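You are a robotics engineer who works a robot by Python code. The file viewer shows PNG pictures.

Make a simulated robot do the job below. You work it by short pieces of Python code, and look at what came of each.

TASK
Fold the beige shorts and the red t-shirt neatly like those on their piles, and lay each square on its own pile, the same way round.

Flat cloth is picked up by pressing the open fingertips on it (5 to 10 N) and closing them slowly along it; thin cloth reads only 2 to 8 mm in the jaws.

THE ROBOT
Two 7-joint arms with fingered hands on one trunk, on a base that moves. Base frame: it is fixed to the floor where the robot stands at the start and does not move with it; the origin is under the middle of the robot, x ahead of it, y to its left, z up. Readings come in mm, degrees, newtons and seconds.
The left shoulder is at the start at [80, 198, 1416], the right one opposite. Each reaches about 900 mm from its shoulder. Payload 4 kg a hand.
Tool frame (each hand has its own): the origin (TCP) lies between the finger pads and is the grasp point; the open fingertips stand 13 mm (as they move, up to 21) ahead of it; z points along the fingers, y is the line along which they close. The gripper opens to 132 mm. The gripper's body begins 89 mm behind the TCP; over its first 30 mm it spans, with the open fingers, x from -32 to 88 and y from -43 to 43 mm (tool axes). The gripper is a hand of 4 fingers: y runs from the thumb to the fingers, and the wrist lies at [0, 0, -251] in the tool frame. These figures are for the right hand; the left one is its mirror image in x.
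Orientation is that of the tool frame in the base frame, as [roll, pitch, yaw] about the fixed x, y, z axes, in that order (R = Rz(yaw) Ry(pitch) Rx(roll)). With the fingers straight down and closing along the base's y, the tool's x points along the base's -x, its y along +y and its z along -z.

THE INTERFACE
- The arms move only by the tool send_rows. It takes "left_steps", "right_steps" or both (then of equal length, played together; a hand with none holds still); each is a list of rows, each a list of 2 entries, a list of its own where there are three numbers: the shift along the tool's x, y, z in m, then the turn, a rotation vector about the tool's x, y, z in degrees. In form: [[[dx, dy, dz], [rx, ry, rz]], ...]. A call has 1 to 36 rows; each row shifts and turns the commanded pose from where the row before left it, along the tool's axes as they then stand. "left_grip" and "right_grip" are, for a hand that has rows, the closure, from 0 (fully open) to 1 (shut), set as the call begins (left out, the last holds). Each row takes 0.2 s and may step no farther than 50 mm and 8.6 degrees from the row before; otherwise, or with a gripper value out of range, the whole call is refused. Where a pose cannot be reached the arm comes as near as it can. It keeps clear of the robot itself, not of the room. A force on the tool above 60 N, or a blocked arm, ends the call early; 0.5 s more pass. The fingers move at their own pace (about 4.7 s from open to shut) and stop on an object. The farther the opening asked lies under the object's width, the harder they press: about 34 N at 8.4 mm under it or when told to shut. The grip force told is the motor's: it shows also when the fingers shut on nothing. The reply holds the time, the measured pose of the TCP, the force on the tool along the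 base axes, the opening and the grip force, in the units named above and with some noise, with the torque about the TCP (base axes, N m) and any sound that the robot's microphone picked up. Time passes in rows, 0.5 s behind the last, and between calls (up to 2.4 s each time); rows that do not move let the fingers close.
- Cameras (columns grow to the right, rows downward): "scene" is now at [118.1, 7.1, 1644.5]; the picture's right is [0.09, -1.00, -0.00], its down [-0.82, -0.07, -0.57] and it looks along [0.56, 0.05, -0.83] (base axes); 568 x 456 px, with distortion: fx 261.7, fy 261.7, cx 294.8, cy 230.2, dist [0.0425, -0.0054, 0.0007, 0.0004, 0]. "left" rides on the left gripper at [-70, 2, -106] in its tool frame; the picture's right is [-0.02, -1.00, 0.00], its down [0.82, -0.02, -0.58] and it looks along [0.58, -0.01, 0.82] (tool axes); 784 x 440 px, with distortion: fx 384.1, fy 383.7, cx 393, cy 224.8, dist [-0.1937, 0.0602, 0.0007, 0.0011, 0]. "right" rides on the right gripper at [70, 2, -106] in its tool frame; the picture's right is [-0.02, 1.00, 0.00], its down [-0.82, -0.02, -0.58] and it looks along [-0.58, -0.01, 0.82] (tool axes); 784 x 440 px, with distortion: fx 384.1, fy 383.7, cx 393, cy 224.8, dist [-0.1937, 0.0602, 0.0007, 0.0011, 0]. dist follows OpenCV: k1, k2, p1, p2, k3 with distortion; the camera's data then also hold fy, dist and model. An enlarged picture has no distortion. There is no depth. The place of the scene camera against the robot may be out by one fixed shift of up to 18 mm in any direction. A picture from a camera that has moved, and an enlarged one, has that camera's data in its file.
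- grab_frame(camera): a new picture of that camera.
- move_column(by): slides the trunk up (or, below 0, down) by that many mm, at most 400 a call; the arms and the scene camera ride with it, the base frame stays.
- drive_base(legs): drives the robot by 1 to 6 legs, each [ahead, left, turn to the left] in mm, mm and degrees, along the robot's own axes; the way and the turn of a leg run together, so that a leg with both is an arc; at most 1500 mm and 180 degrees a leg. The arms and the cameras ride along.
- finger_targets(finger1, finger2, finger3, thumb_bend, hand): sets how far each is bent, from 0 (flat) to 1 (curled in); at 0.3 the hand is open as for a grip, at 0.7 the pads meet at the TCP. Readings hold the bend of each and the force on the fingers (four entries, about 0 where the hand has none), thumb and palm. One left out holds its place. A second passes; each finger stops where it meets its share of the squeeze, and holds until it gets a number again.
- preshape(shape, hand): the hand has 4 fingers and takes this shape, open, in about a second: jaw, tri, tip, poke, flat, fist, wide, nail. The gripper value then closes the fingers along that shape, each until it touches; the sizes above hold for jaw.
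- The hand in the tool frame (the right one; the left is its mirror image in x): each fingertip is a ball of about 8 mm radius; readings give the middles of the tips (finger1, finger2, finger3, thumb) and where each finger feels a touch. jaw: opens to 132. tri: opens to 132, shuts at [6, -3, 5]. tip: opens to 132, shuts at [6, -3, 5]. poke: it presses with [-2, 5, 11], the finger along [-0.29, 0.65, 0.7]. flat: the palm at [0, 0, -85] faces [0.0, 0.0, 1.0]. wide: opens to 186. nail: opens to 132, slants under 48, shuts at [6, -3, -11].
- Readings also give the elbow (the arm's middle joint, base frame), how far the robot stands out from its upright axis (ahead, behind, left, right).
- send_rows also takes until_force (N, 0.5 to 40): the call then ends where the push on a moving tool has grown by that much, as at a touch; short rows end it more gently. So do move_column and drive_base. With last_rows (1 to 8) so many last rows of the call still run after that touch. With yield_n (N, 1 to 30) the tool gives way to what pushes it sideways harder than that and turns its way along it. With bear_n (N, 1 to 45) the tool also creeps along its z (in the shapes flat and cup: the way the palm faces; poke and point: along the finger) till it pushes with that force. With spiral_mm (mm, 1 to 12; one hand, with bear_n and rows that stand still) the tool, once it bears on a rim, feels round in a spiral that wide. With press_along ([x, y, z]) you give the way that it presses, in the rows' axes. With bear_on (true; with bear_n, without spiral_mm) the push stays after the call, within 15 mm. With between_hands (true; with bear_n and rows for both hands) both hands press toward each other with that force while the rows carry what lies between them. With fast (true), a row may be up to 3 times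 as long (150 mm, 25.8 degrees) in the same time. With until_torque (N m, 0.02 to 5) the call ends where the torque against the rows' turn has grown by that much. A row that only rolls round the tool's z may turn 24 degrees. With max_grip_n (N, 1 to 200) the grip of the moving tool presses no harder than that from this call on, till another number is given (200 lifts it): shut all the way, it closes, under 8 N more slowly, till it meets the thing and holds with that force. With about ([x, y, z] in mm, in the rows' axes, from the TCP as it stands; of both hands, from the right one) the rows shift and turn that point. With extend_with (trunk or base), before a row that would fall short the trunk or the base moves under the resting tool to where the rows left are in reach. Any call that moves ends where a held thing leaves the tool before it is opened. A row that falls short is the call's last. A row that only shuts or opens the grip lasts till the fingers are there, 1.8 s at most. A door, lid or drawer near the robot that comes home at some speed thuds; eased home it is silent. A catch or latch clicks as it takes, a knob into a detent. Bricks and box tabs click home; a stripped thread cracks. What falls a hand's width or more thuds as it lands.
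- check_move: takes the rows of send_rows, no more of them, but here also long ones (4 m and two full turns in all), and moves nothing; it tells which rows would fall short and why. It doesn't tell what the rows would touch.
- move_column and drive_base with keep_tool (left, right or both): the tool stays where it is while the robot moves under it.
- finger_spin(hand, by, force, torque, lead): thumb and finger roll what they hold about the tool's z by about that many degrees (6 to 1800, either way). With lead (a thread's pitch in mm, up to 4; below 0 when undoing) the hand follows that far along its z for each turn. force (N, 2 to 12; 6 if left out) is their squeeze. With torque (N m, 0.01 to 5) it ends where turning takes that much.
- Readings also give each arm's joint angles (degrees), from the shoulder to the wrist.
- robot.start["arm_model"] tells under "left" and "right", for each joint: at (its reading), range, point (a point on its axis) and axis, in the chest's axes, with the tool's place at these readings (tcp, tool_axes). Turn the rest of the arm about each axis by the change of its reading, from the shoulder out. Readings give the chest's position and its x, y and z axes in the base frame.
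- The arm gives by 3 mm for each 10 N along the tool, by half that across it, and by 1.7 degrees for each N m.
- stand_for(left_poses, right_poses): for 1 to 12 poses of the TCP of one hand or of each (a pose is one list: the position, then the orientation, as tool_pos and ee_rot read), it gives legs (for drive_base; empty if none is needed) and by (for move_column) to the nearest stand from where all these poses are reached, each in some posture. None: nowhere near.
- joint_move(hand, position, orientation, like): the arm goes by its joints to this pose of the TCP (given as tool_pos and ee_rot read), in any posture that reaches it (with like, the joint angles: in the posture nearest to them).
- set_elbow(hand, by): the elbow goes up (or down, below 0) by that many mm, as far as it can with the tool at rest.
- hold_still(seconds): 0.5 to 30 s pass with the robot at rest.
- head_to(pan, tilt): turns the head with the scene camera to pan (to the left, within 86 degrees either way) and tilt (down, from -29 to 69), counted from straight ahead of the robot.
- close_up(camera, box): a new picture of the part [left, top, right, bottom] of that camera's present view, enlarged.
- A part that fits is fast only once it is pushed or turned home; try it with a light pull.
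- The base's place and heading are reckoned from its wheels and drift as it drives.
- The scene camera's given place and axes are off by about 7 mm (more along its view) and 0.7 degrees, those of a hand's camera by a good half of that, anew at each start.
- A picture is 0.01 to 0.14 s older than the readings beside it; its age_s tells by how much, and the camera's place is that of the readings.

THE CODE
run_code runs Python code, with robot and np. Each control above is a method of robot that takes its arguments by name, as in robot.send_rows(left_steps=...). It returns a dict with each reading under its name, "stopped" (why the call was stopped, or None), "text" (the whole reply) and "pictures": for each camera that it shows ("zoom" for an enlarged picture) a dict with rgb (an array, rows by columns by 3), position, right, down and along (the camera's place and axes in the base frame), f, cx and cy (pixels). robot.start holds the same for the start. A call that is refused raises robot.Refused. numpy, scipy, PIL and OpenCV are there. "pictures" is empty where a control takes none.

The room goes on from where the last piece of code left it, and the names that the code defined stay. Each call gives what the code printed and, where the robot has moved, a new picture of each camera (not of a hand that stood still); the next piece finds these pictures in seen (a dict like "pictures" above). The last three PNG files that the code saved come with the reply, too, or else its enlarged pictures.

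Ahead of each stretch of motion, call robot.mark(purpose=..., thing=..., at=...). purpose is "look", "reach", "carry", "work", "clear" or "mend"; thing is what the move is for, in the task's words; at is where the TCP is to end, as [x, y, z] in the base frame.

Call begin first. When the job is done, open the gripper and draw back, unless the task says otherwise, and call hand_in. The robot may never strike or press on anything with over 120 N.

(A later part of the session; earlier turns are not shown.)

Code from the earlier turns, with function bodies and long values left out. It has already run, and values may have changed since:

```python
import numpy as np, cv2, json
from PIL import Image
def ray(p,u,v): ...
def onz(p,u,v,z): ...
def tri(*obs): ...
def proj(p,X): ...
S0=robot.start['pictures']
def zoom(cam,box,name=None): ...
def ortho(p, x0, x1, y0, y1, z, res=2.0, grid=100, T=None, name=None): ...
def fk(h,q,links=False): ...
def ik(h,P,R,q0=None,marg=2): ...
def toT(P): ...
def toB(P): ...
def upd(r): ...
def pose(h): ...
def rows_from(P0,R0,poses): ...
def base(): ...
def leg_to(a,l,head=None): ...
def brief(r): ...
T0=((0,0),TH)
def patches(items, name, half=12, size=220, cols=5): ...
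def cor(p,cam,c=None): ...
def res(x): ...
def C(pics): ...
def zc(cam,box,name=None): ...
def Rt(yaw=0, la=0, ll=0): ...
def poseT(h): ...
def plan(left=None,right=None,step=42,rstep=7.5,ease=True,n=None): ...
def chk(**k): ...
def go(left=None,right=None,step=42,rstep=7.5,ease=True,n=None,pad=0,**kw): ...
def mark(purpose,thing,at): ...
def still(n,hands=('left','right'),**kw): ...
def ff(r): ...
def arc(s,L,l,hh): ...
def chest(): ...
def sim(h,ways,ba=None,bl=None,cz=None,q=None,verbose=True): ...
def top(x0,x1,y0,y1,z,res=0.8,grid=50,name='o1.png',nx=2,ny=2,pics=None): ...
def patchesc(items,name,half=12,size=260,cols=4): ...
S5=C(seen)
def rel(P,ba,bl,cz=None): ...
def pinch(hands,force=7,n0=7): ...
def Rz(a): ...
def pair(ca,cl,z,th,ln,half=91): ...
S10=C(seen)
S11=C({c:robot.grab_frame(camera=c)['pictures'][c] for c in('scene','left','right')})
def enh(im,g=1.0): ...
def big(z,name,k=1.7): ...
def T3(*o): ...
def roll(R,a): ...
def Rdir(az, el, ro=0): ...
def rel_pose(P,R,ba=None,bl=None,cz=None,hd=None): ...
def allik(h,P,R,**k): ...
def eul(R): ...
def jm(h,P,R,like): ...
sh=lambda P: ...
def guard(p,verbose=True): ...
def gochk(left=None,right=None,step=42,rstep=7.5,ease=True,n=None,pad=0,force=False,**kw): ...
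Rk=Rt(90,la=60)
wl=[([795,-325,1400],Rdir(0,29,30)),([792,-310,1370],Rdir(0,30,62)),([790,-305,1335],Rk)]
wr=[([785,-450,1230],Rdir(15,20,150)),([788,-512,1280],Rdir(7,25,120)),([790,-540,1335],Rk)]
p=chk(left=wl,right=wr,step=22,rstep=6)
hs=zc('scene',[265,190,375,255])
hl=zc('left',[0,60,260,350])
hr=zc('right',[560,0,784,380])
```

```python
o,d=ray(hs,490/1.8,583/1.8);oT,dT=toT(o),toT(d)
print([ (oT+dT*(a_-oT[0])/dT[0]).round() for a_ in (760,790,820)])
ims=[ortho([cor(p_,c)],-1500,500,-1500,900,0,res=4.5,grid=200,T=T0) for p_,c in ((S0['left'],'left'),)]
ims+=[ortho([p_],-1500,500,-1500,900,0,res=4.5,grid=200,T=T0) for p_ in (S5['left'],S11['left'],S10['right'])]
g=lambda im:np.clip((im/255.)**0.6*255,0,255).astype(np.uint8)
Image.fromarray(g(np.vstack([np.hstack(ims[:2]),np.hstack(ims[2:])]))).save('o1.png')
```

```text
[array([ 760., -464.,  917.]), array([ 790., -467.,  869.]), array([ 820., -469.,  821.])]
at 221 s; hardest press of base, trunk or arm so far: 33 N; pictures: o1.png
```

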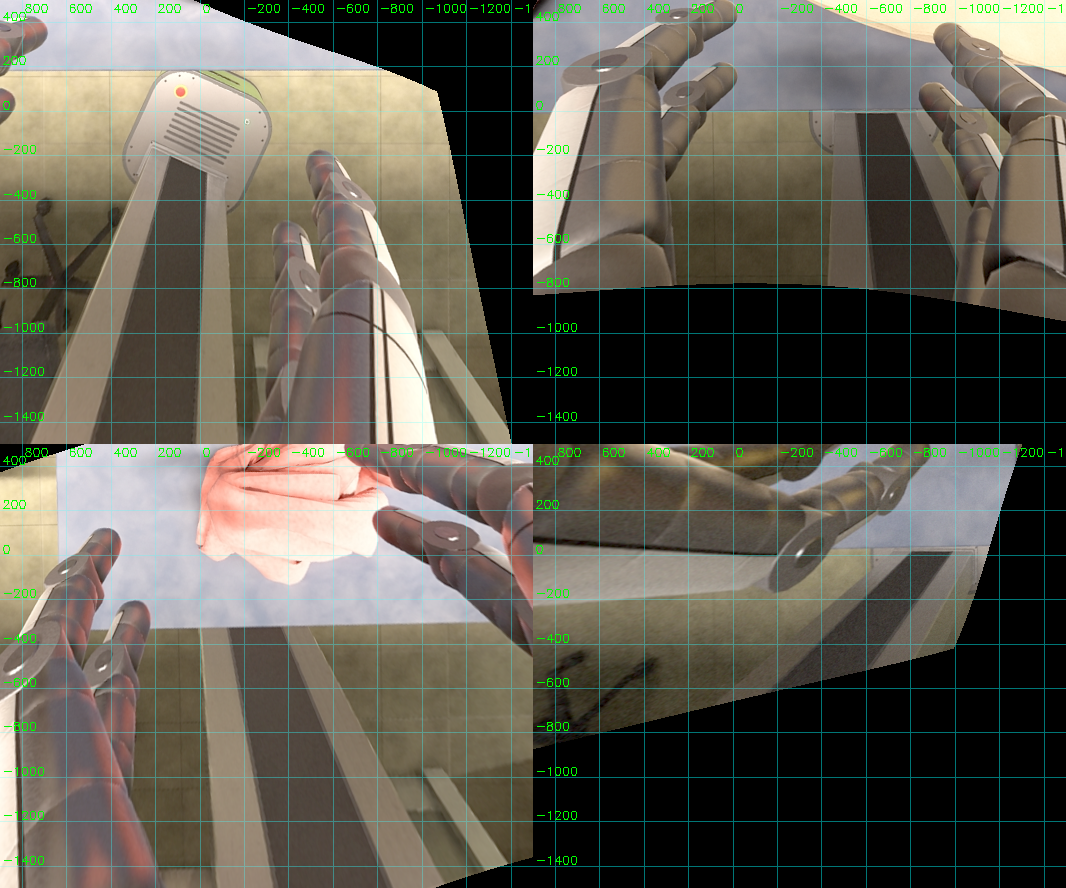

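```python
mark('carry','red t-shirt',[365,-424,910])
r=robot.drive_base(legs=[leg_to(-150,-424)]);brief(r)
b=toT(base()[:2]);lc=float(b[1]);x=lambda v:float(b[0]+v)
def two(a,z,la,half=127,lc_=None):
    c=lc if lc_ is None else lc_
    return ([a,c+half,z],Rt(90,la=la)),([a,c-half,z],Rt(90,la=la))
W=[two(x(545),1320,55,122),two(x(520),1240,42,126),two(x(515),1080,18),two(x(520),915,-8)]
lw,rw=[w[0] for w in W],[w[1] for w in W]
sim('left',lw);sim('right',rw)
r=gochk(left=lw,right=rw,step=30,rstep=6)
```

```text
t=223.5 stopped=None
left: T=[ 448.4 -308.4 1337. ] rot=[-119.8, -0.2, -65.7] F=[-2.6, -1.4, 0.2] w=0.0 gf=34.1 q=[-14.4, 9.8, 46.4, 106.0, 33.4, -128.8, -129.0]
right: T=[ 446.8 -542.7 1337.6] rot=[-119.9, 0.2, -66.1] F=[1.3, -3.6, 1.9] w=0.0 gf=34.1 q=[-15.2, -9.5, 75.7, 85.5, 24.0, -113.2, -135.4]
base T=[-151.7 -426. ] hd=24.1 chest z=1410.4
hardest press of base, trunk or arm so far: 33 N
stops so far: 2
left [ 393. -304. 1320.] err 0.0 q [ -16.   -1.   57.  108.   41. -142. -120.] j3,j4,wrist [ -79. -226. 1243.] [  75. -271. 1180.] [ 187. -304. 1464.]
left [ 368. -300. 1240.] err 0.0 q [ -14.  -12.   62.  103.   49. -148. -113.] j3,j4,wrist [-109. -219. 1246.] [  40. -258. 1168.] [ 200. -300. 1427.]
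left [ 363. -299. 1080.] err 0.0 q [ -11.  -11.   54.   86.   56. -147. -111.] j3,j4,wrist [-106. -221. 1246.] [  34. -249. 1150.] [ 286. -299. 1319.]
left [ 368. -299.  915.] err 0.0 q [  -8.   13.   30.   56.   53. -137. -119.] j3,j4,wrist [ -40. -233. 1247.] [ 100. -254. 1149.] [ 403. -299. 1164.]
right [ 393. -548. 1320.] err 0.0 q [ -16.  -20.   82.   91.   30. -123. -130.] j3,j4,wrist [-134. -638. 1253.] [  26. -593. 1207.] [ 187. -548. 1464.]
right [ 368. -552. 1240.] err 0.0 q [ -14.  -28.   84.   88.   37. -130. -125.] j3,j4,wrist [-155. -642. 1263.] [  -0. -603. 1199.] [ 200. -552. 1427.]
right [ 363. -553. 1080.] err 0.0 q [ -11.  -23.   76.   68.   45. -132. -122.] j3,j4,wrist [-141. -634. 1256.] [  13. -605. 1186.] [ 286. -553. 1319.]
right [ 368. -553.  915.] err 0.0 q [  -8.    7.   48.   39.   47. -128. -126.] j3,j4,wrist [ -57. -619. 1244.] [ 100. -597. 1178.] [ 403. -553. 1164.]
t=228.6 stopped=None
left: T=[ 372.2 -299.3  912.6] rot=[171.6, 0.2, -65.4] F=[-1.9, -1.7, 0.5] w=0.0 gf=33.9 q=[-8.4, 11.4, 31.3, 55.6, 51.7, -135.3, -120.2]
right: T=[ 372.5 -553.1  912.8] rot=[171.7, -0.2, -65.7] F=[1.6, 0.0, 1.5] w=0.0 gf=34.2 q=[-8.6, 5.7, 50.5, 36.0, 44.8, -124.9, -127.6]
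base T=[-151.3 -426. ] hd=24.1 chest z=1418.1
left joints allow a turn about the tool's z of: [50.0, -310.0]
right joints allow a turn about the tool's z of: [310.0, -50.0]
hardest press of base, trunk or arm so far: 33 N
stops so far: 2
at 229 s; hardest press of base, trunk or arm so far: 33 N; pictures: scene, right, left
```

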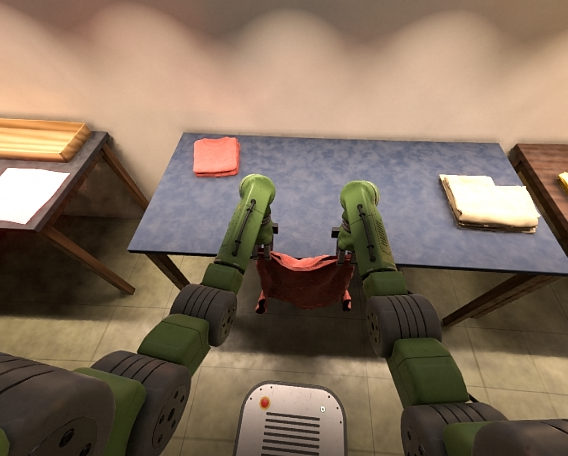

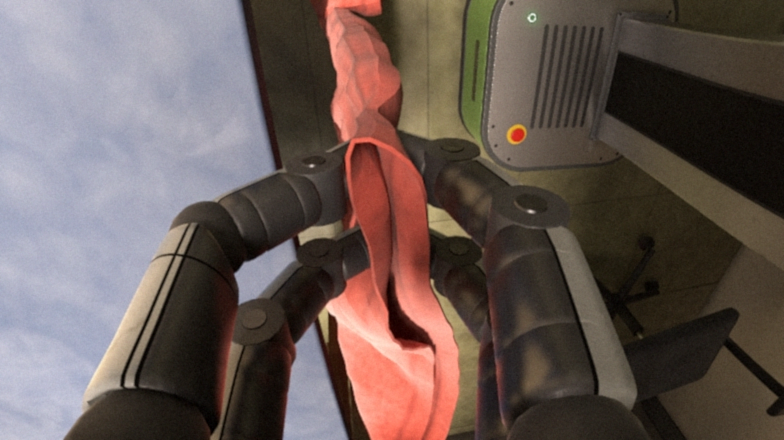

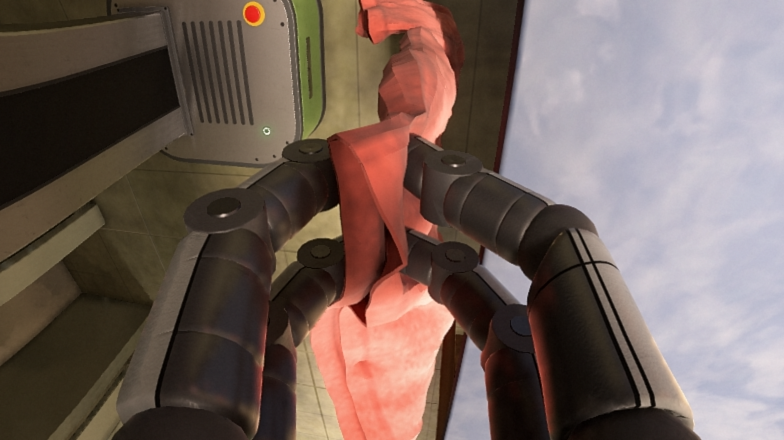

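```python
hs=zc('scene',[245,235,365,325]);Image.fromarray(cv2.resize(g(hs['rgb']),None,fx=1.8,fy=1.8,interpolation=cv2.INTER_CUBIC)).save('za.png')
sc_=C(seen)['scene']
print([toT(onz(sc_,*uv,803)).round() for uv in((130,250),(212,254),(560,272))])
```

```text
[array([401., 211., 803.]), array([410., -89., 803.]), array([  453., -1297.,   803.])]
at 231 s; hardest press of base, trunk or arm so far: 33 N; pictures: za.png
```

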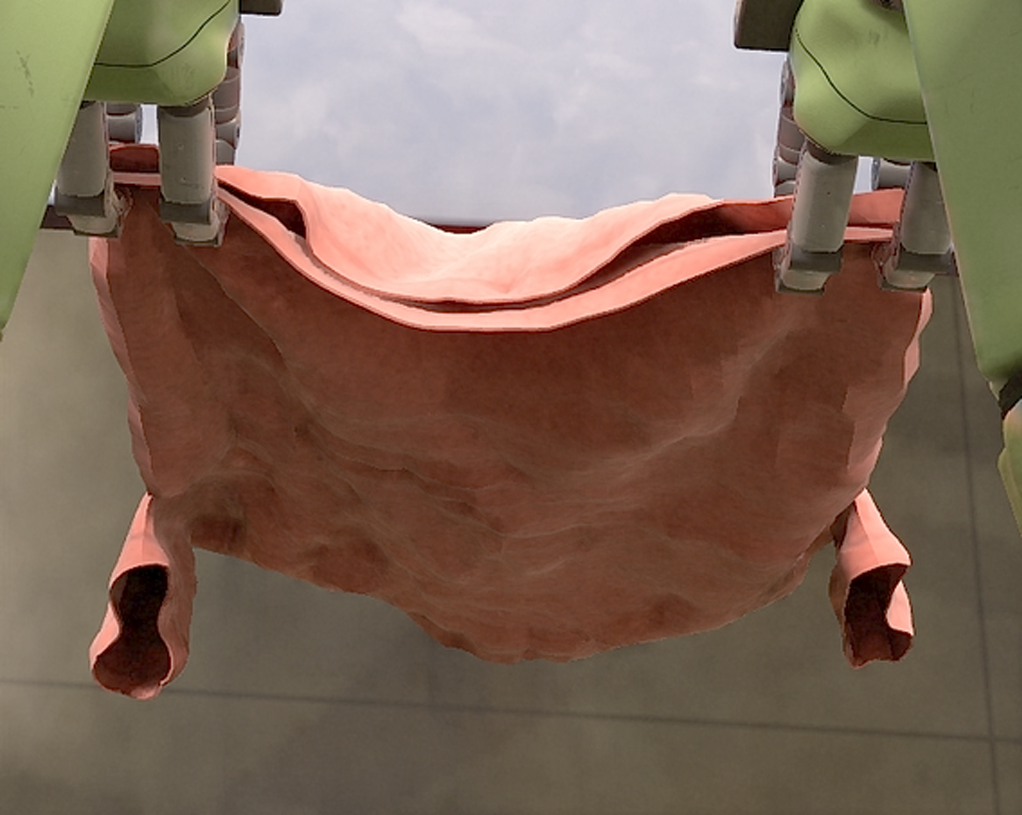

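```python
mark('carry','red t-shirt',[800,-426,862])
l_,r_=two(x(555),862,-12,135)
r=gochk(left=[l_],right=[r_],step=15)
if r and r['stopped'] is None:
    r=robot.drive_base(legs=[leg_to(250,-426)]);brief(r)
pp=top(350,950,-780,-80,808,res=0.7)
```

```text
t=233.5 stopped=None
left: T=[ 404.1 -291.7  861.5] rot=[168.0, -0.1, -65.8] F=[-1.7, -1.2, -1.1] w=0.0 gf=33.6 q=[-6.7, 30.3, 13.4, 40.4, 41.2, -117.9, -133.5]
right: T=[ 404.  -561.1  861.7] rot=[168.2, 0.2, -65.6] F=[0.0, 0.5, 0.0] w=0.0 gf=34.1 q=[-6.9, 26.8, 27.7, 25.2, 37.6, -111.1, -137.4]
base T=[-151.3 -426. ] hd=24.1 chest z=1418.1
left joints allow a turn about the tool's z of: [40.0, -310.0]
right joints allow a turn about the tool's z of: [310.0, -30.0]
hardest press of base, trunk or arm so far: 33 N
stops so far: 2
t=236.6 stopped=None
left: T=[ 811.4 -289.   860.9] rot=[168.0, -0.1, -65.4] F=[-2.1, -1.3, -0.2] w=0.0 gf=34.3 q=[-6.7, 29.7, 13.9, 40.9, 41.4, -118.4, -133.3]
right: T=[ 813.1 -558.3  861. ] rot=[168.1, 0.1, -65.2] F=[-0.5, -0.3, 0.5] w=0.0 gf=34.0 q=[-6.9, 26.2, 28.3, 25.5, 37.8, -111.5, -137.1]
base T=[ 258.3 -425.9] hd=24.7 chest z=1418.1
hardest press of base, trunk or arm so far: 33 N
stops so far: 2
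at 238 s; hardest press of base, trunk or arm so far: 33 N; pictures: scene, right, left, o1.png
```

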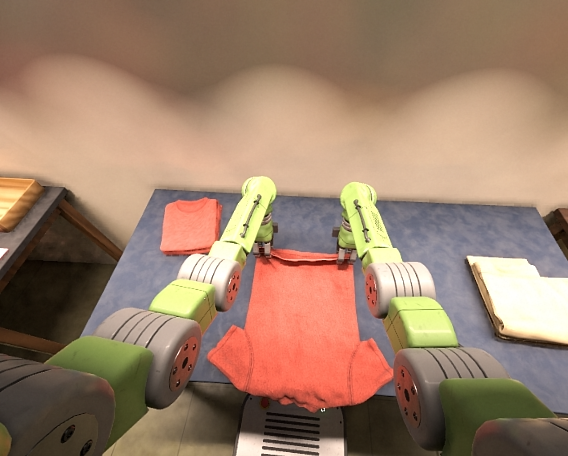

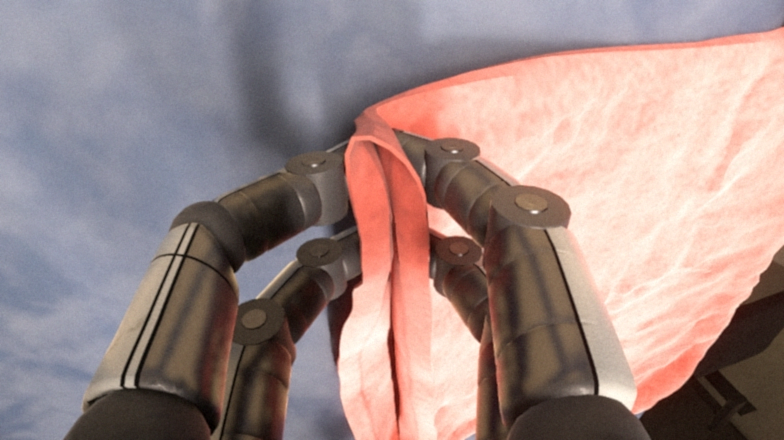

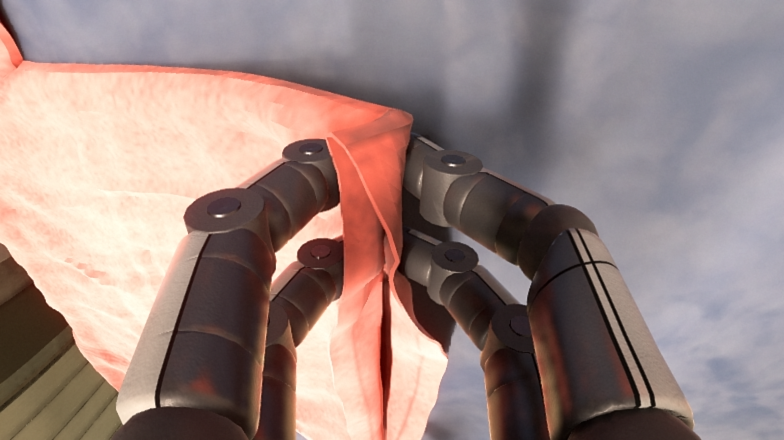

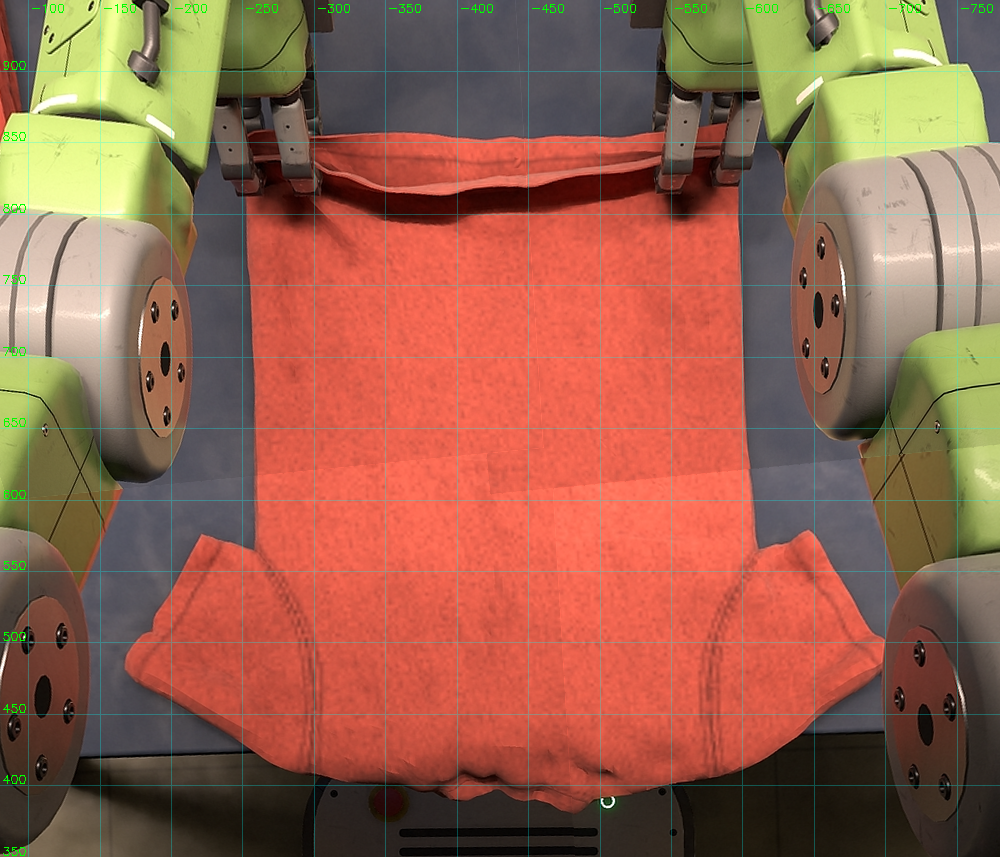

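```python
lc=-424
mark('carry','red t-shirt',[868,-424,845])
l_,r_=two(868,845,-2,135)
r=gochk(left=[l_],right=[r_],step=18)
w=[([868,-298,880],Rt(120)),([869,-328,895],Rt(170)),([871,-355,880],Rt(220)),([873,-366,852],Rt(258))]
sim('left',w)
mark('work','red t-shirt',w[-1][0])
if r: r=gochk(left=w,step=15,rstep=8)
pp=top(400,1000,-780,-80,810,res=0.7)
```

```text
t=239.2 stopped=None
left: T=[ 866.1 -288.9  845.9] rot=[177.9, 0.1, -65.5] F=[-0.4, -3.0, -0.6] w=0.0 gf=33.7 q=[-6.6, 38.8, 4.6, 36.3, 30.0, -97.9, -143.6]
right: T=[ 866.8 -559.1  845.7] rot=[177.9, 0.1, -65.6] F=[-0.8, -0.3, 0.0] w=0.0 gf=33.4 q=[-6.6, 35.6, 15.6, 25.5, 28.5, -93.9, -145.1]
base T=[ 257.8 -425.8] hd=24.7 chest z=1418.1
left joints allow a turn about the tool's z of: [20.0, -320.0]
right joints allow a turn about the tool's z of: [320.0, -30.0]
hardest press of base, trunk or arm so far: 33 N
stops so far: 2
left [ 868 -298  880] err 0.0 q [  -8.   31.   14.   42.   33. -106. -109.] j3,j4,wrist [ 424. -240. 1274.] [ 568. -258. 1182.] [ 868. -298. 1131.]
left [ 869 -328  895] err 0.0 q [ -11.   30.   20.   38.   34. -107.  -56.] j3,j4,wrist [ 421. -244. 1273.] [ 571. -272. 1193.] [ 869. -328. 1146.]
left [ 871 -355  880] err 0.0 q [-14.  34.  19.  30.  30. -99.  -6.] j3,j4,wrist [ 430. -250. 1279.] [ 581. -286. 1206.] [ 871. -355. 1131.]
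left [ 873 -366  852] err 0.0 q [-15.  43.  10.  22.  26. -89.  28.] j3,j4,wrist [ 448. -256. 1294.] [ 598. -295. 1220.] [ 873. -366. 1103.]
t=244.5 stopped=None
left: T=[ 873.2 -366.4  852.3] rot=[179.9, -0.1, 102.3] F=[-1.4, -1.6, -0.9] w=0.0 gf=34.2 q=[-14.6, 40.3, 13.7, 21.4, 26.2, -89.4, 28.8]
right: T=[ 866.6 -559.1  845.8] rot=[178.0, 0.1, -65.6] F=[-0.2, 0.1, -0.2] w=0.0 gf=33.9 q=[-6.7, 34.8, 16.6, 26.0, 28.8, -94.7, -144.7]
base T=[ 257.8 -425.8] hd=24.7 chest z=1415.4
left joints allow a turn about the tool's z of: [200.0, -140.0]
hardest press of base, trunk or arm so far: 33 N
stops so far: 2
at 245 s; hardest press of base, trunk or arm so far: 33 N; pictures: scene, right, left, o1.png
```

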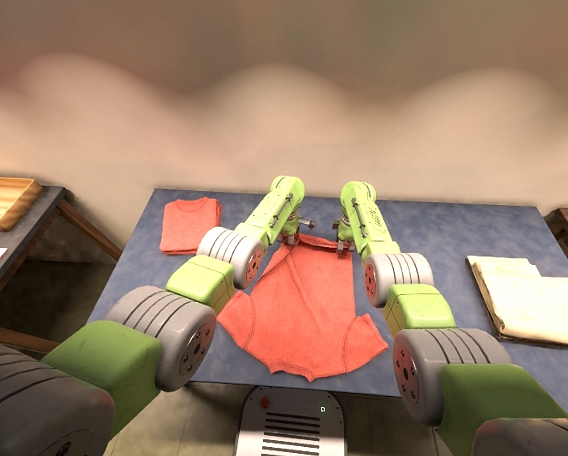

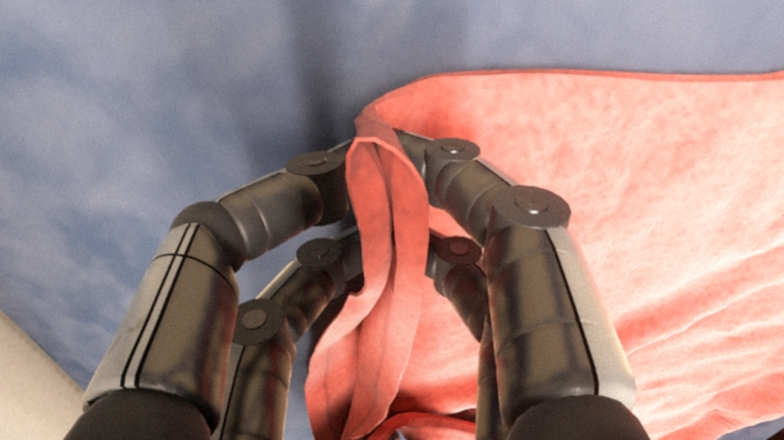

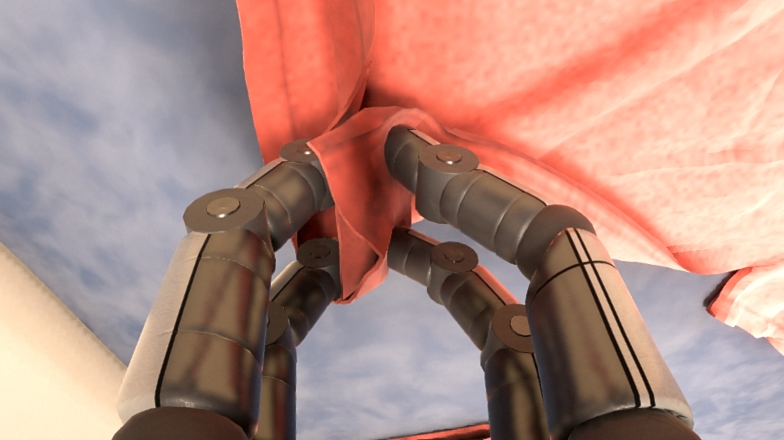

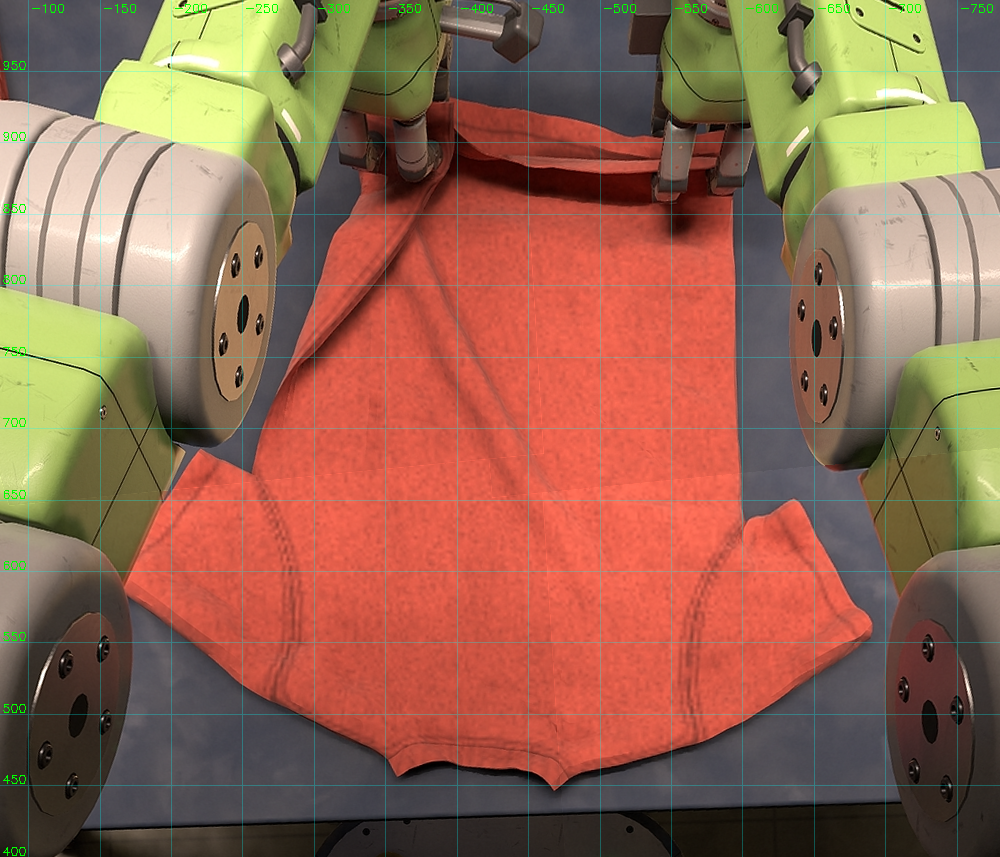

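```python
mark('mend','red t-shirt',[868,-292,852])
r=gochk(left=[([868,-335,872],Rt(205)),([862,-300,866],Rt(150)),([858,-290,850],Rt(120))],step=15,rstep=8)
r=go(left=[([872,-285,856],None)],n=4,ease=False,pad=3,left_grip=0.6)
mark('reach','red t-shirt',[590,-330,860])
r=gochk(left=[([880,-280,910],Rt(125,la=6)),([720,-300,920],Rt(150,la=4)),([600,-325,880],Rt(177))],left_grip=0.0)
pp=top(400,1000,-780,-80,810,res=0.7)
```

```text
t=249.3 stopped=None
left: T=[ 858.  -289.7  850.4] rot=[180.0, 0.0, -35.7] F=[-2.1, -1.5, -0.5] w=0.0 gf=33.9 q=[-6.9, 28.5, 16.2, 38.7, 30.9, -100.3, -112.4]
right: T=[ 866.5 -559.   845.8] rot=[178.0, 0.1, -65.6] F=[-0.2, 0.1, -0.1] w=0.0 gf=34.0 q=[-6.7, 34.9, 16.5, 25.9, 28.8, -94.7, -144.8]
base T=[ 257.8 -425.8] hd=24.7 chest z=1415.5
left joints allow a turn about the tool's z of: [60.0, -290.0]
hardest press of base, trunk or arm so far: 33 N
stops so far: 2
t=250.8 stopped=None
left: T=[ 870.9 -285.1  855.5] rot=[180.0, 0.0, -35.6] F=[-2.3, -2.4, 0.0] w=53.8 gf=0.1 q=[-6.3, 32.9, 13.9, 35.5, 30.2, -98.7, -113.7]
right: T=[ 866.5 -559.   845.9] rot=[178.0, 0.1, -65.6] F=[-0.1, 0.0, -0.1] w=0.0 gf=34.2 q=[-6.7, 34.9, 16.5, 26.0, 28.8, -94.7, -144.7]
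base T=[ 257.8 -425.8] hd=24.7 chest z=1415.4
left joints allow a turn about the tool's z of: [60.0, -290.0]
hardest press of base, trunk or arm so far: 33 N
stops so far: 2
t=254.1 stopped=None
left: T=[ 599.9 -324.4  880. ] rot=[-179.8, -0.1, 21.6] F=[-0.3, -1.0, 0.2] w=131.8 gf=0.1 q=[-20.4, -36.2, 48.6, 86.1, 41.7, -121.8, -30.6]
right: T=[ 866.1 -558.9  846.2] rot=[178.0, 0.1, -65.6] F=[0.6, 0.2, 0.5] w=0.0 gf=33.7 q=[-6.7, 34.9, 18.3, 23.5, 28.5, -93.9, -145.1]
base T=[ 257.8 -425.8] hd=24.7 chest z=1414.2
left joints allow a turn about the tool's z of: [140.0, -210.0]
hardest press of base, trunk or arm so far: 33 N
stops so far: 2
at 254 s; hardest press of base, trunk or arm so far: 33 N; pictures: scene, left, o1.png
```

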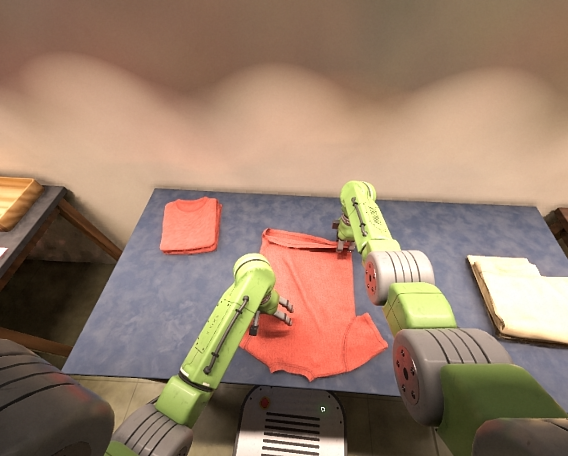

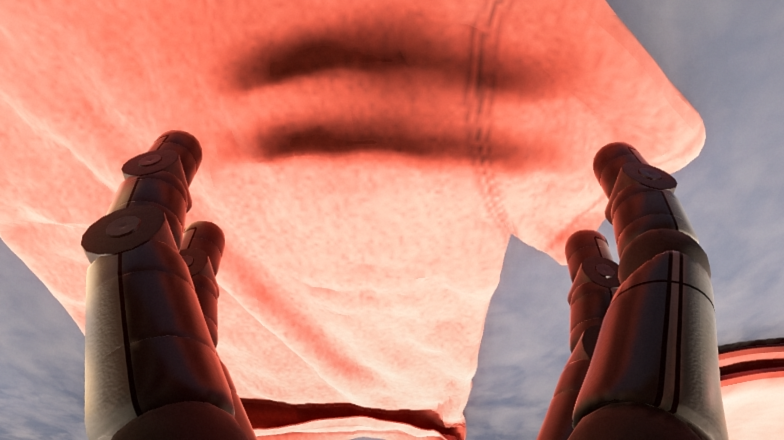

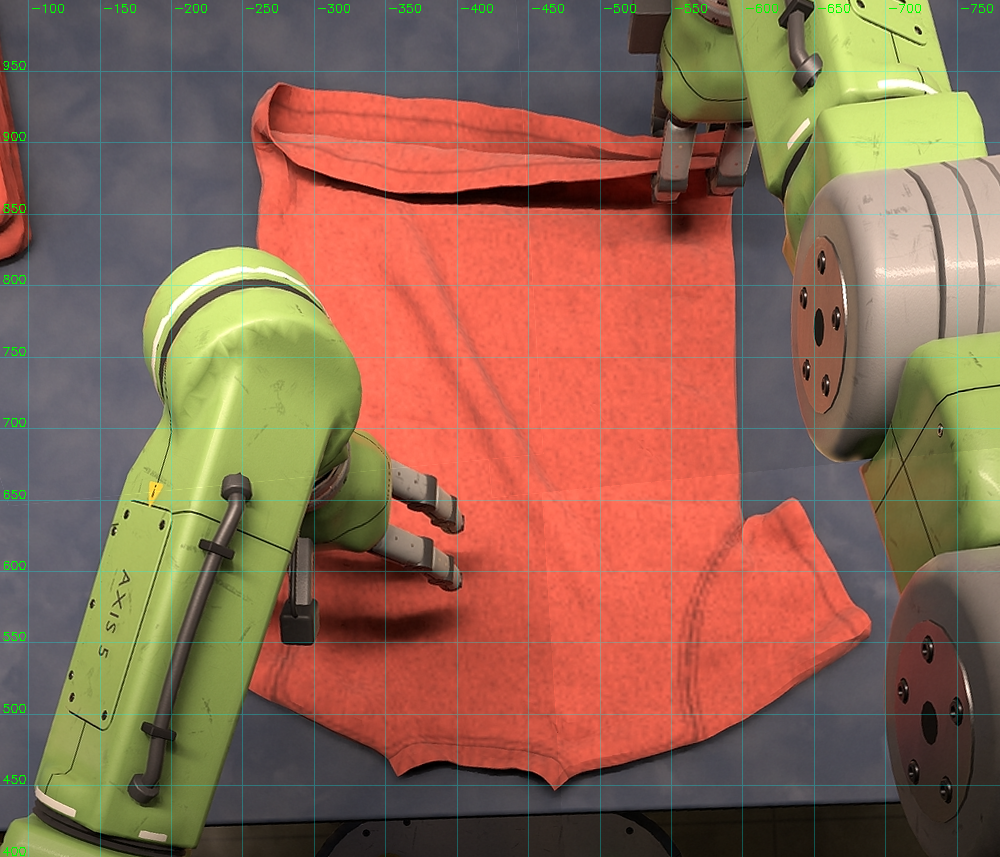

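```python
mark('work','red t-shirt',[575,-325,817])
r=gochk(left=[([575,-325,821],Rt(177))],step=22)
r=still(8,('left',),bear_n=6)
if r['left_contact_force'][2]<4: r=still(5,('left',),bear_n=6)
PL,RL=poseT('left');PR,RR=poseT('right')
C0=np.array([690,-424.]);lw=[];rw=[]
for th,c in((15,(704,-430)),(30,(717,-441)),(45,(727,-455)),(60,(733,-470)),(74,(735,-485)),(87,(735,-500))):
    M=Rz(-th)[:2,:2];k=1+0.012*th/87
    lw.append(([*(np.array(c)+M@(PL[:2]-C0)*k),PL[2]],Rz(-th)@RL));rw.append(([*(np.array(c)+M@(PR[:2]-C0)*k),PR[2]],Rz(-th)@RR))
p=chk(left=lw,right=rw,step=16,rstep=4);print(guard(p))
mark('work','red t-shirt',lw[-1][0])
r=gochk(left=lw[:3],right=rw[:3],step=16,rstep=4)
pp=top(400,1100,-850,-100,810,res=0.8)
```

```text
t=256.0 stopped=None
left: T=[ 575.8 -325.4  820.6] rot=[179.7, 0.0, 21.4] F=[-1.9, -2.6, -0.6] w=131.8 gf=0.0 q=[-22.0, -35.4, 40.3, 84.3, 34.8, -108.0, -36.6]
right: T=[ 865.9 -558.8  846.4] rot=[178.0, 0.1, -65.6] F=[0.6, 0.1, 0.4] w=0.0 gf=33.8 q=[-6.7, 34.8, 18.3, 23.5, 28.5, -93.9, -145.1]
base T=[ 257.8 -425.8] hd=24.7 chest z=1414.1
left joints allow a turn about the tool's z of: [130.0, -210.0]
hardest press of base, trunk or arm so far: 33 N
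stops so far: 2
t=258.1 stopped=None
left: T=[ 576.4 -325.9  814.4] rot=[179.8, 0.0, 21.5] F=[-1.6, -3.0, 5.2] w=131.3 gf=0.0 q=[-22.1, -34.6, 39.5, 83.3, 34.1, -106.8, -37.0]
right: T=[ 865.7 -559.   846.5] rot=[178.0, 0.1, -65.6] F=[0.6, -0.1, 0.3] w=0.0 gf=34.2 q=[-6.7, 35.0, 18.2, 23.4, 28.4, -93.8, -145.1]
base T=[ 257.8 -425.8] hd=24.7 chest z=1414.1
left joints allow a turn about the tool's z of: [130.0, -210.0]
hardest press of base, trunk or arm so far: 33 N
stops so far: 2
23 rows: every row is in reach
GUARD [('right', 21, 54, [15.0, -38.0, 63.0, 63.0, 36.0, -108.0, -79.0]), ('right', 22, 46, [15.0, -42.0, 64.0, 66.0, 36.0, -107.0, -76.0]), ('right', 23, 42, [15.0, -43.0, 64.0, 67.0, 36.0, -106.0, -74.0])]
False
t=261.4 stopped=None
left: T=[ 716.  -305.6  814.4] rot=[179.9, 0.0, -23.8] F=[-3.1, -3.2, 5.2] w=131.3 gf=0.1 q=[-11.5, -6.4, 30.9, 64.1, 34.4, -107.6, -92.5]
right: T=[ 755.4 -676.2  846. ] rot=[178.2, 0.3, -110.3] F=[1.7, 0.4, -0.1] w=0.0 gf=33.9 q=[8.1, -6.0, 49.8, 43.0, 35.2, -106.8, -109.3]
base T=[ 257.8 -425.8] hd=24.7 chest z=1414.2
left joints allow a turn about the tool's z of: [80.0, -270.0]
right joints allow a turn about the tool's z of: [290.0, -60.0]
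hardest press of base, trunk or arm so far: 33 N
stops so far: 2
at 262 s; hardest press of base, trunk or arm so far: 33 N; pictures: scene, right, left, o1.png
```

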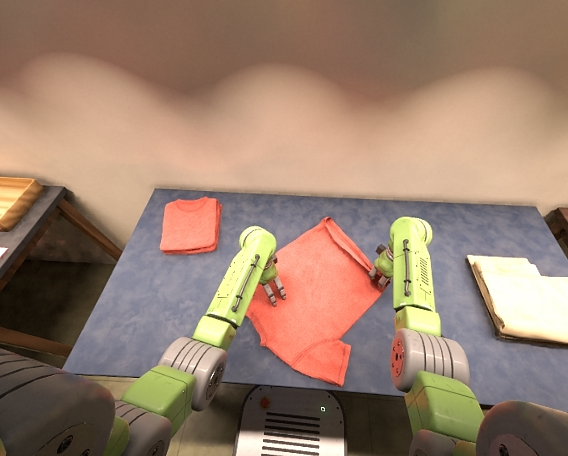

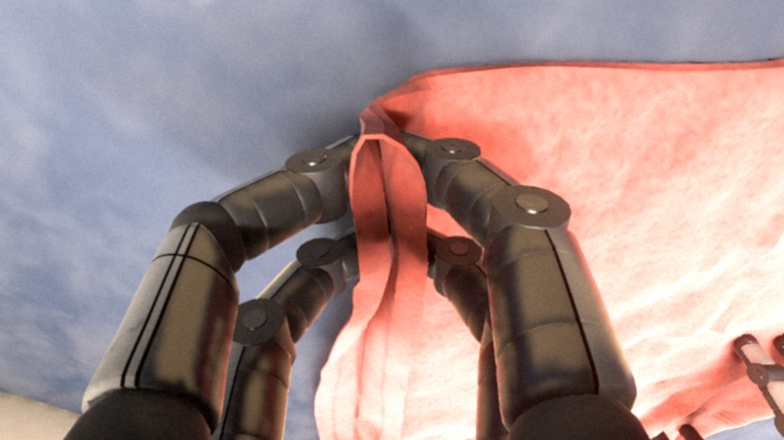

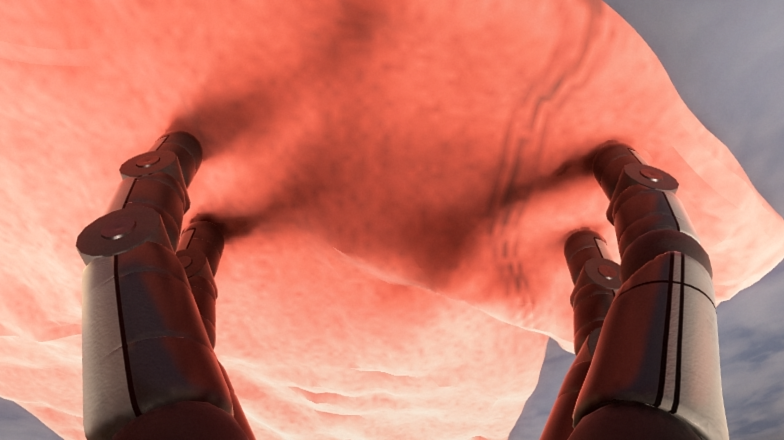

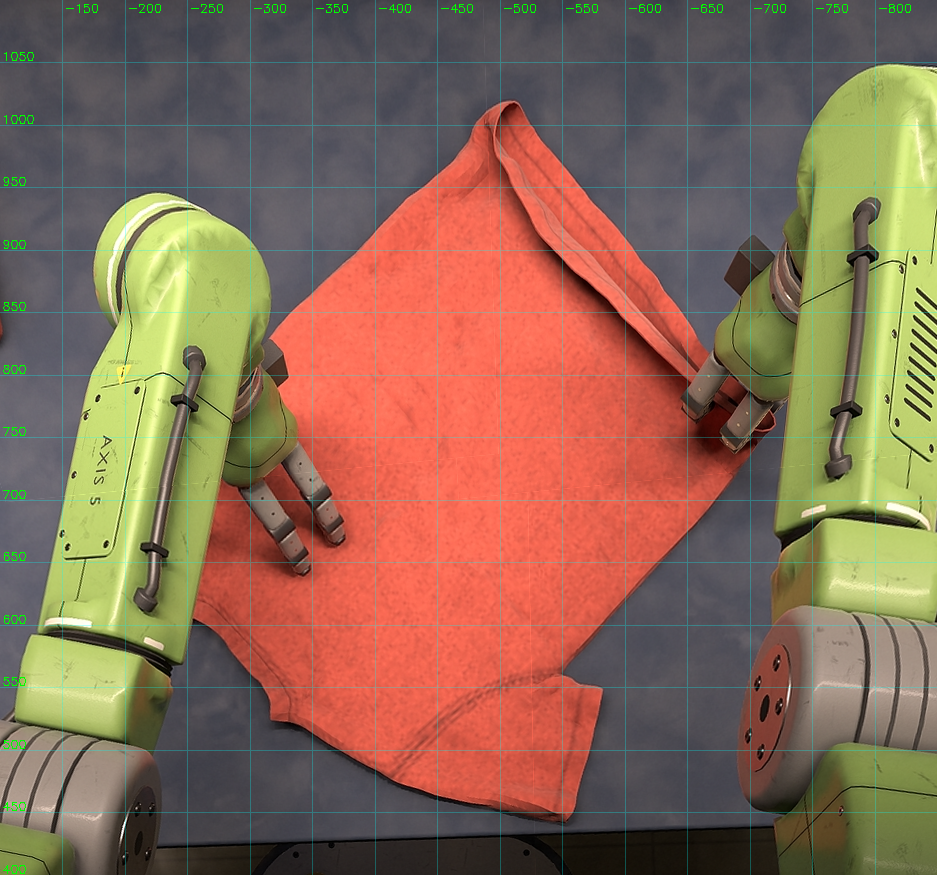

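```python
lw=[];rw=[]
PL2,_=poseT('left');PR2,_=poseT('right')
for th,c in((59,(742,-452)),(73,(755,-447)),(87,(764,-440))):
    M=Rz(-th)[:2,:2];k=1+0.012*th/87
    lw.append(([*(np.array(c)+M@(PL[:2]-C0)*k),PL2[2]],Rz(-th)@RL));rw.append(([*(np.array(c)+M@(PR[:2]-C0)*k),PR2[2]],Rz(-th)@RR))
print(lw[-1][0],rw[-1][0])
mark('work','red t-shirt',lw[-1][0])
r=gochk(left=lw,right=rw,step=16,rstep=4)
pp=top(420,1100,-800,-120,810,res=0.75)
```

```text
[np.float64(857.0851865031407), np.float64(-320.038860368337), np.float64(814.4)] [np.float64(636.9194724049622), np.float64(-624.7284798146828), np.float64(846.0)]
t=265.5 stopped=None
left: T=[ 858.2 -319.8  814.2] rot=[180.0, 0.0, -65.3] F=[-3.9, -1.6, 6.2] w=130.8 gf=0.0 q=[-10.0, 38.1, 8.0, 26.6, 25.1, -86.3, -144.7]
right: T=[ 637.1 -624.8  846.7] rot=[178.3, 0.1, -152.8] F=[1.3, -1.2, -0.1] w=0.0 gf=34.0 q=[1.8, -38.8, 63.0, 63.9, 35.6, -106.7, -60.7]
base T=[ 257.8 -425.8] hd=24.7 chest z=1414.4
left joints allow a turn about the tool's z of: [20.0, -320.0]
right joints allow a turn about the tool's z of: [240.0, -110.0]
hardest press of base, trunk or arm so far: 33 N
stops so far: 2
at 266 s; hardest press of base, trunk or arm so far: 33 N; pictures: scene, right, left, o1.png
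```

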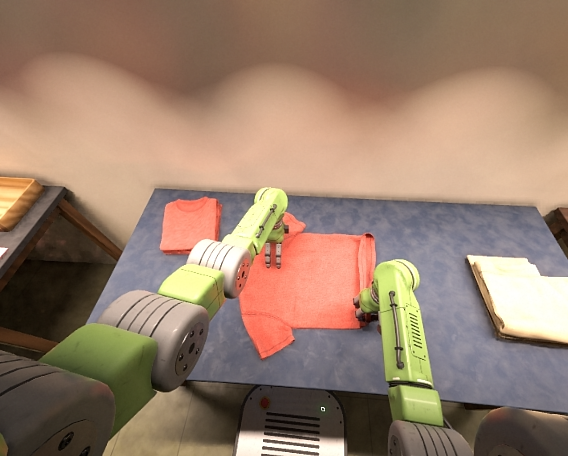

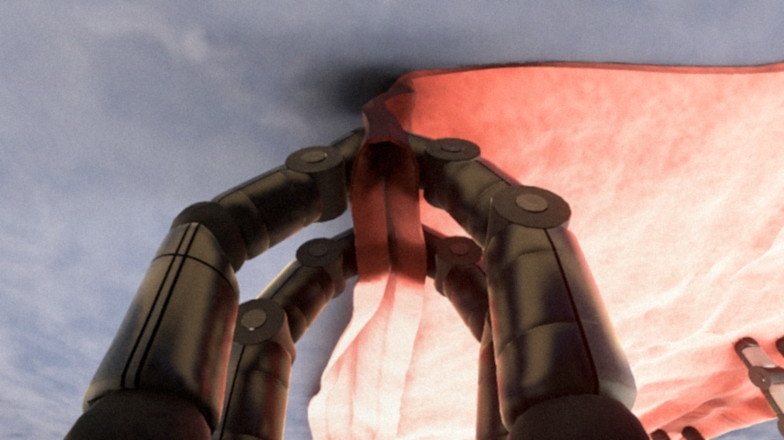

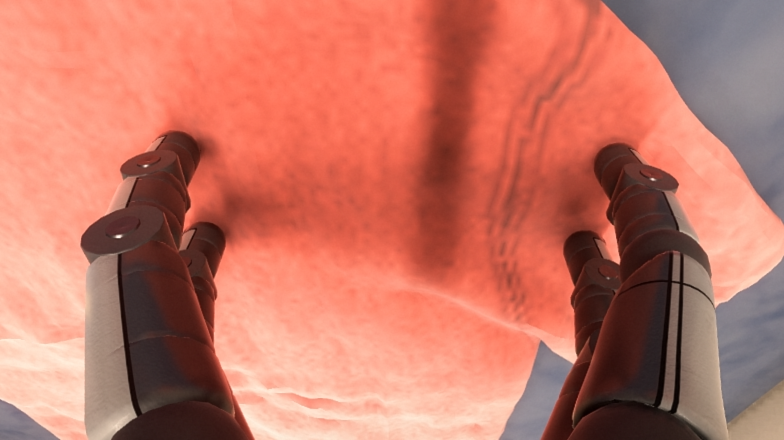

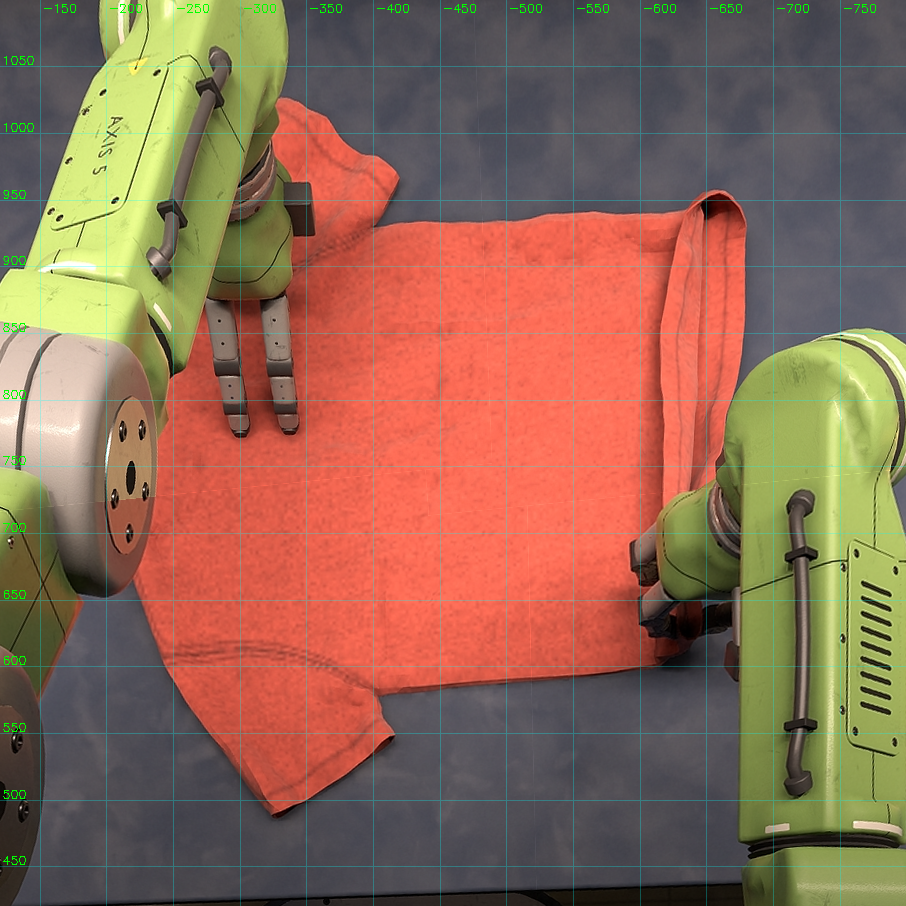

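```python
mark('work','red t-shirt',[638,-645,842])
r=gochk(right=[([637.5,-635,847],Rt(3,ll=28)),([638,-645,843],Rt(3,ll=56))],step=15,rstep=6)
mark('reach','red t-shirt',[535,-335,880])
r=gochk(left=[([855,-320,860],None),([700,-325,900],Rt(100)),([545,-335,880],Rt(112))],left_grip=0.68)
pp=top(420,1100,-800,-120,808,res=0.75)
```

```text
t=268.3 stopped=None
left: T=[ 858.4 -320.   814.6] rot=[-179.9, 0.0, -65.4] F=[-2.1, -1.5, 5.4] w=131.8 gf=0.1 q=[-10.0, 37.6, 8.4, 27.0, 25.3, -86.5, -144.8]
right: T=[ 637.7 -644.6  842.9] rot=[123.8, 2.2, -153.9] F=[-0.4, 2.7, 0.9] w=0.0 gf=33.5 q=[37.4, -6.8, 47.2, 25.0, 89.5, -129.7, -88.1]
base T=[ 257.8 -425.9] hd=24.7 chest z=1414.5
right joints allow a turn about the tool's z of: [270.0, -100.0]
hardest press of base, trunk or arm so far: 33 N
stops so far: 2
t=271.3 stopped=None
left: T=[ 543.6 -333.9  879.5] rot=[179.9, 0.0, -43.6] F=[-1.7, -2.1, -0.8] w=41.9 gf=0.0 q=[-26.8, -45.3, 48.5, 93.4, 40.5, -119.1, -90.9]
right: T=[ 638.5 -644.1  842.2] rot=[123.9, 2.1, -153.8] F=[0.0, 0.8, 1.2] w=0.0 gf=33.3 q=[37.2, -6.1, 46.4, 24.8, 89.0, -129.1, -88.6]
base T=[ 257.8 -425.8] hd=24.7 chest z=1415.7
left joints allow a turn about the tool's z of: [80.0, -270.0]
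hardest press of base, trunk or arm so far: 33 N
stops so far: 2
at 271 s; hardest press of base, trunk or arm so far: 33 N; pictures: scene, right, left, o1.png
```

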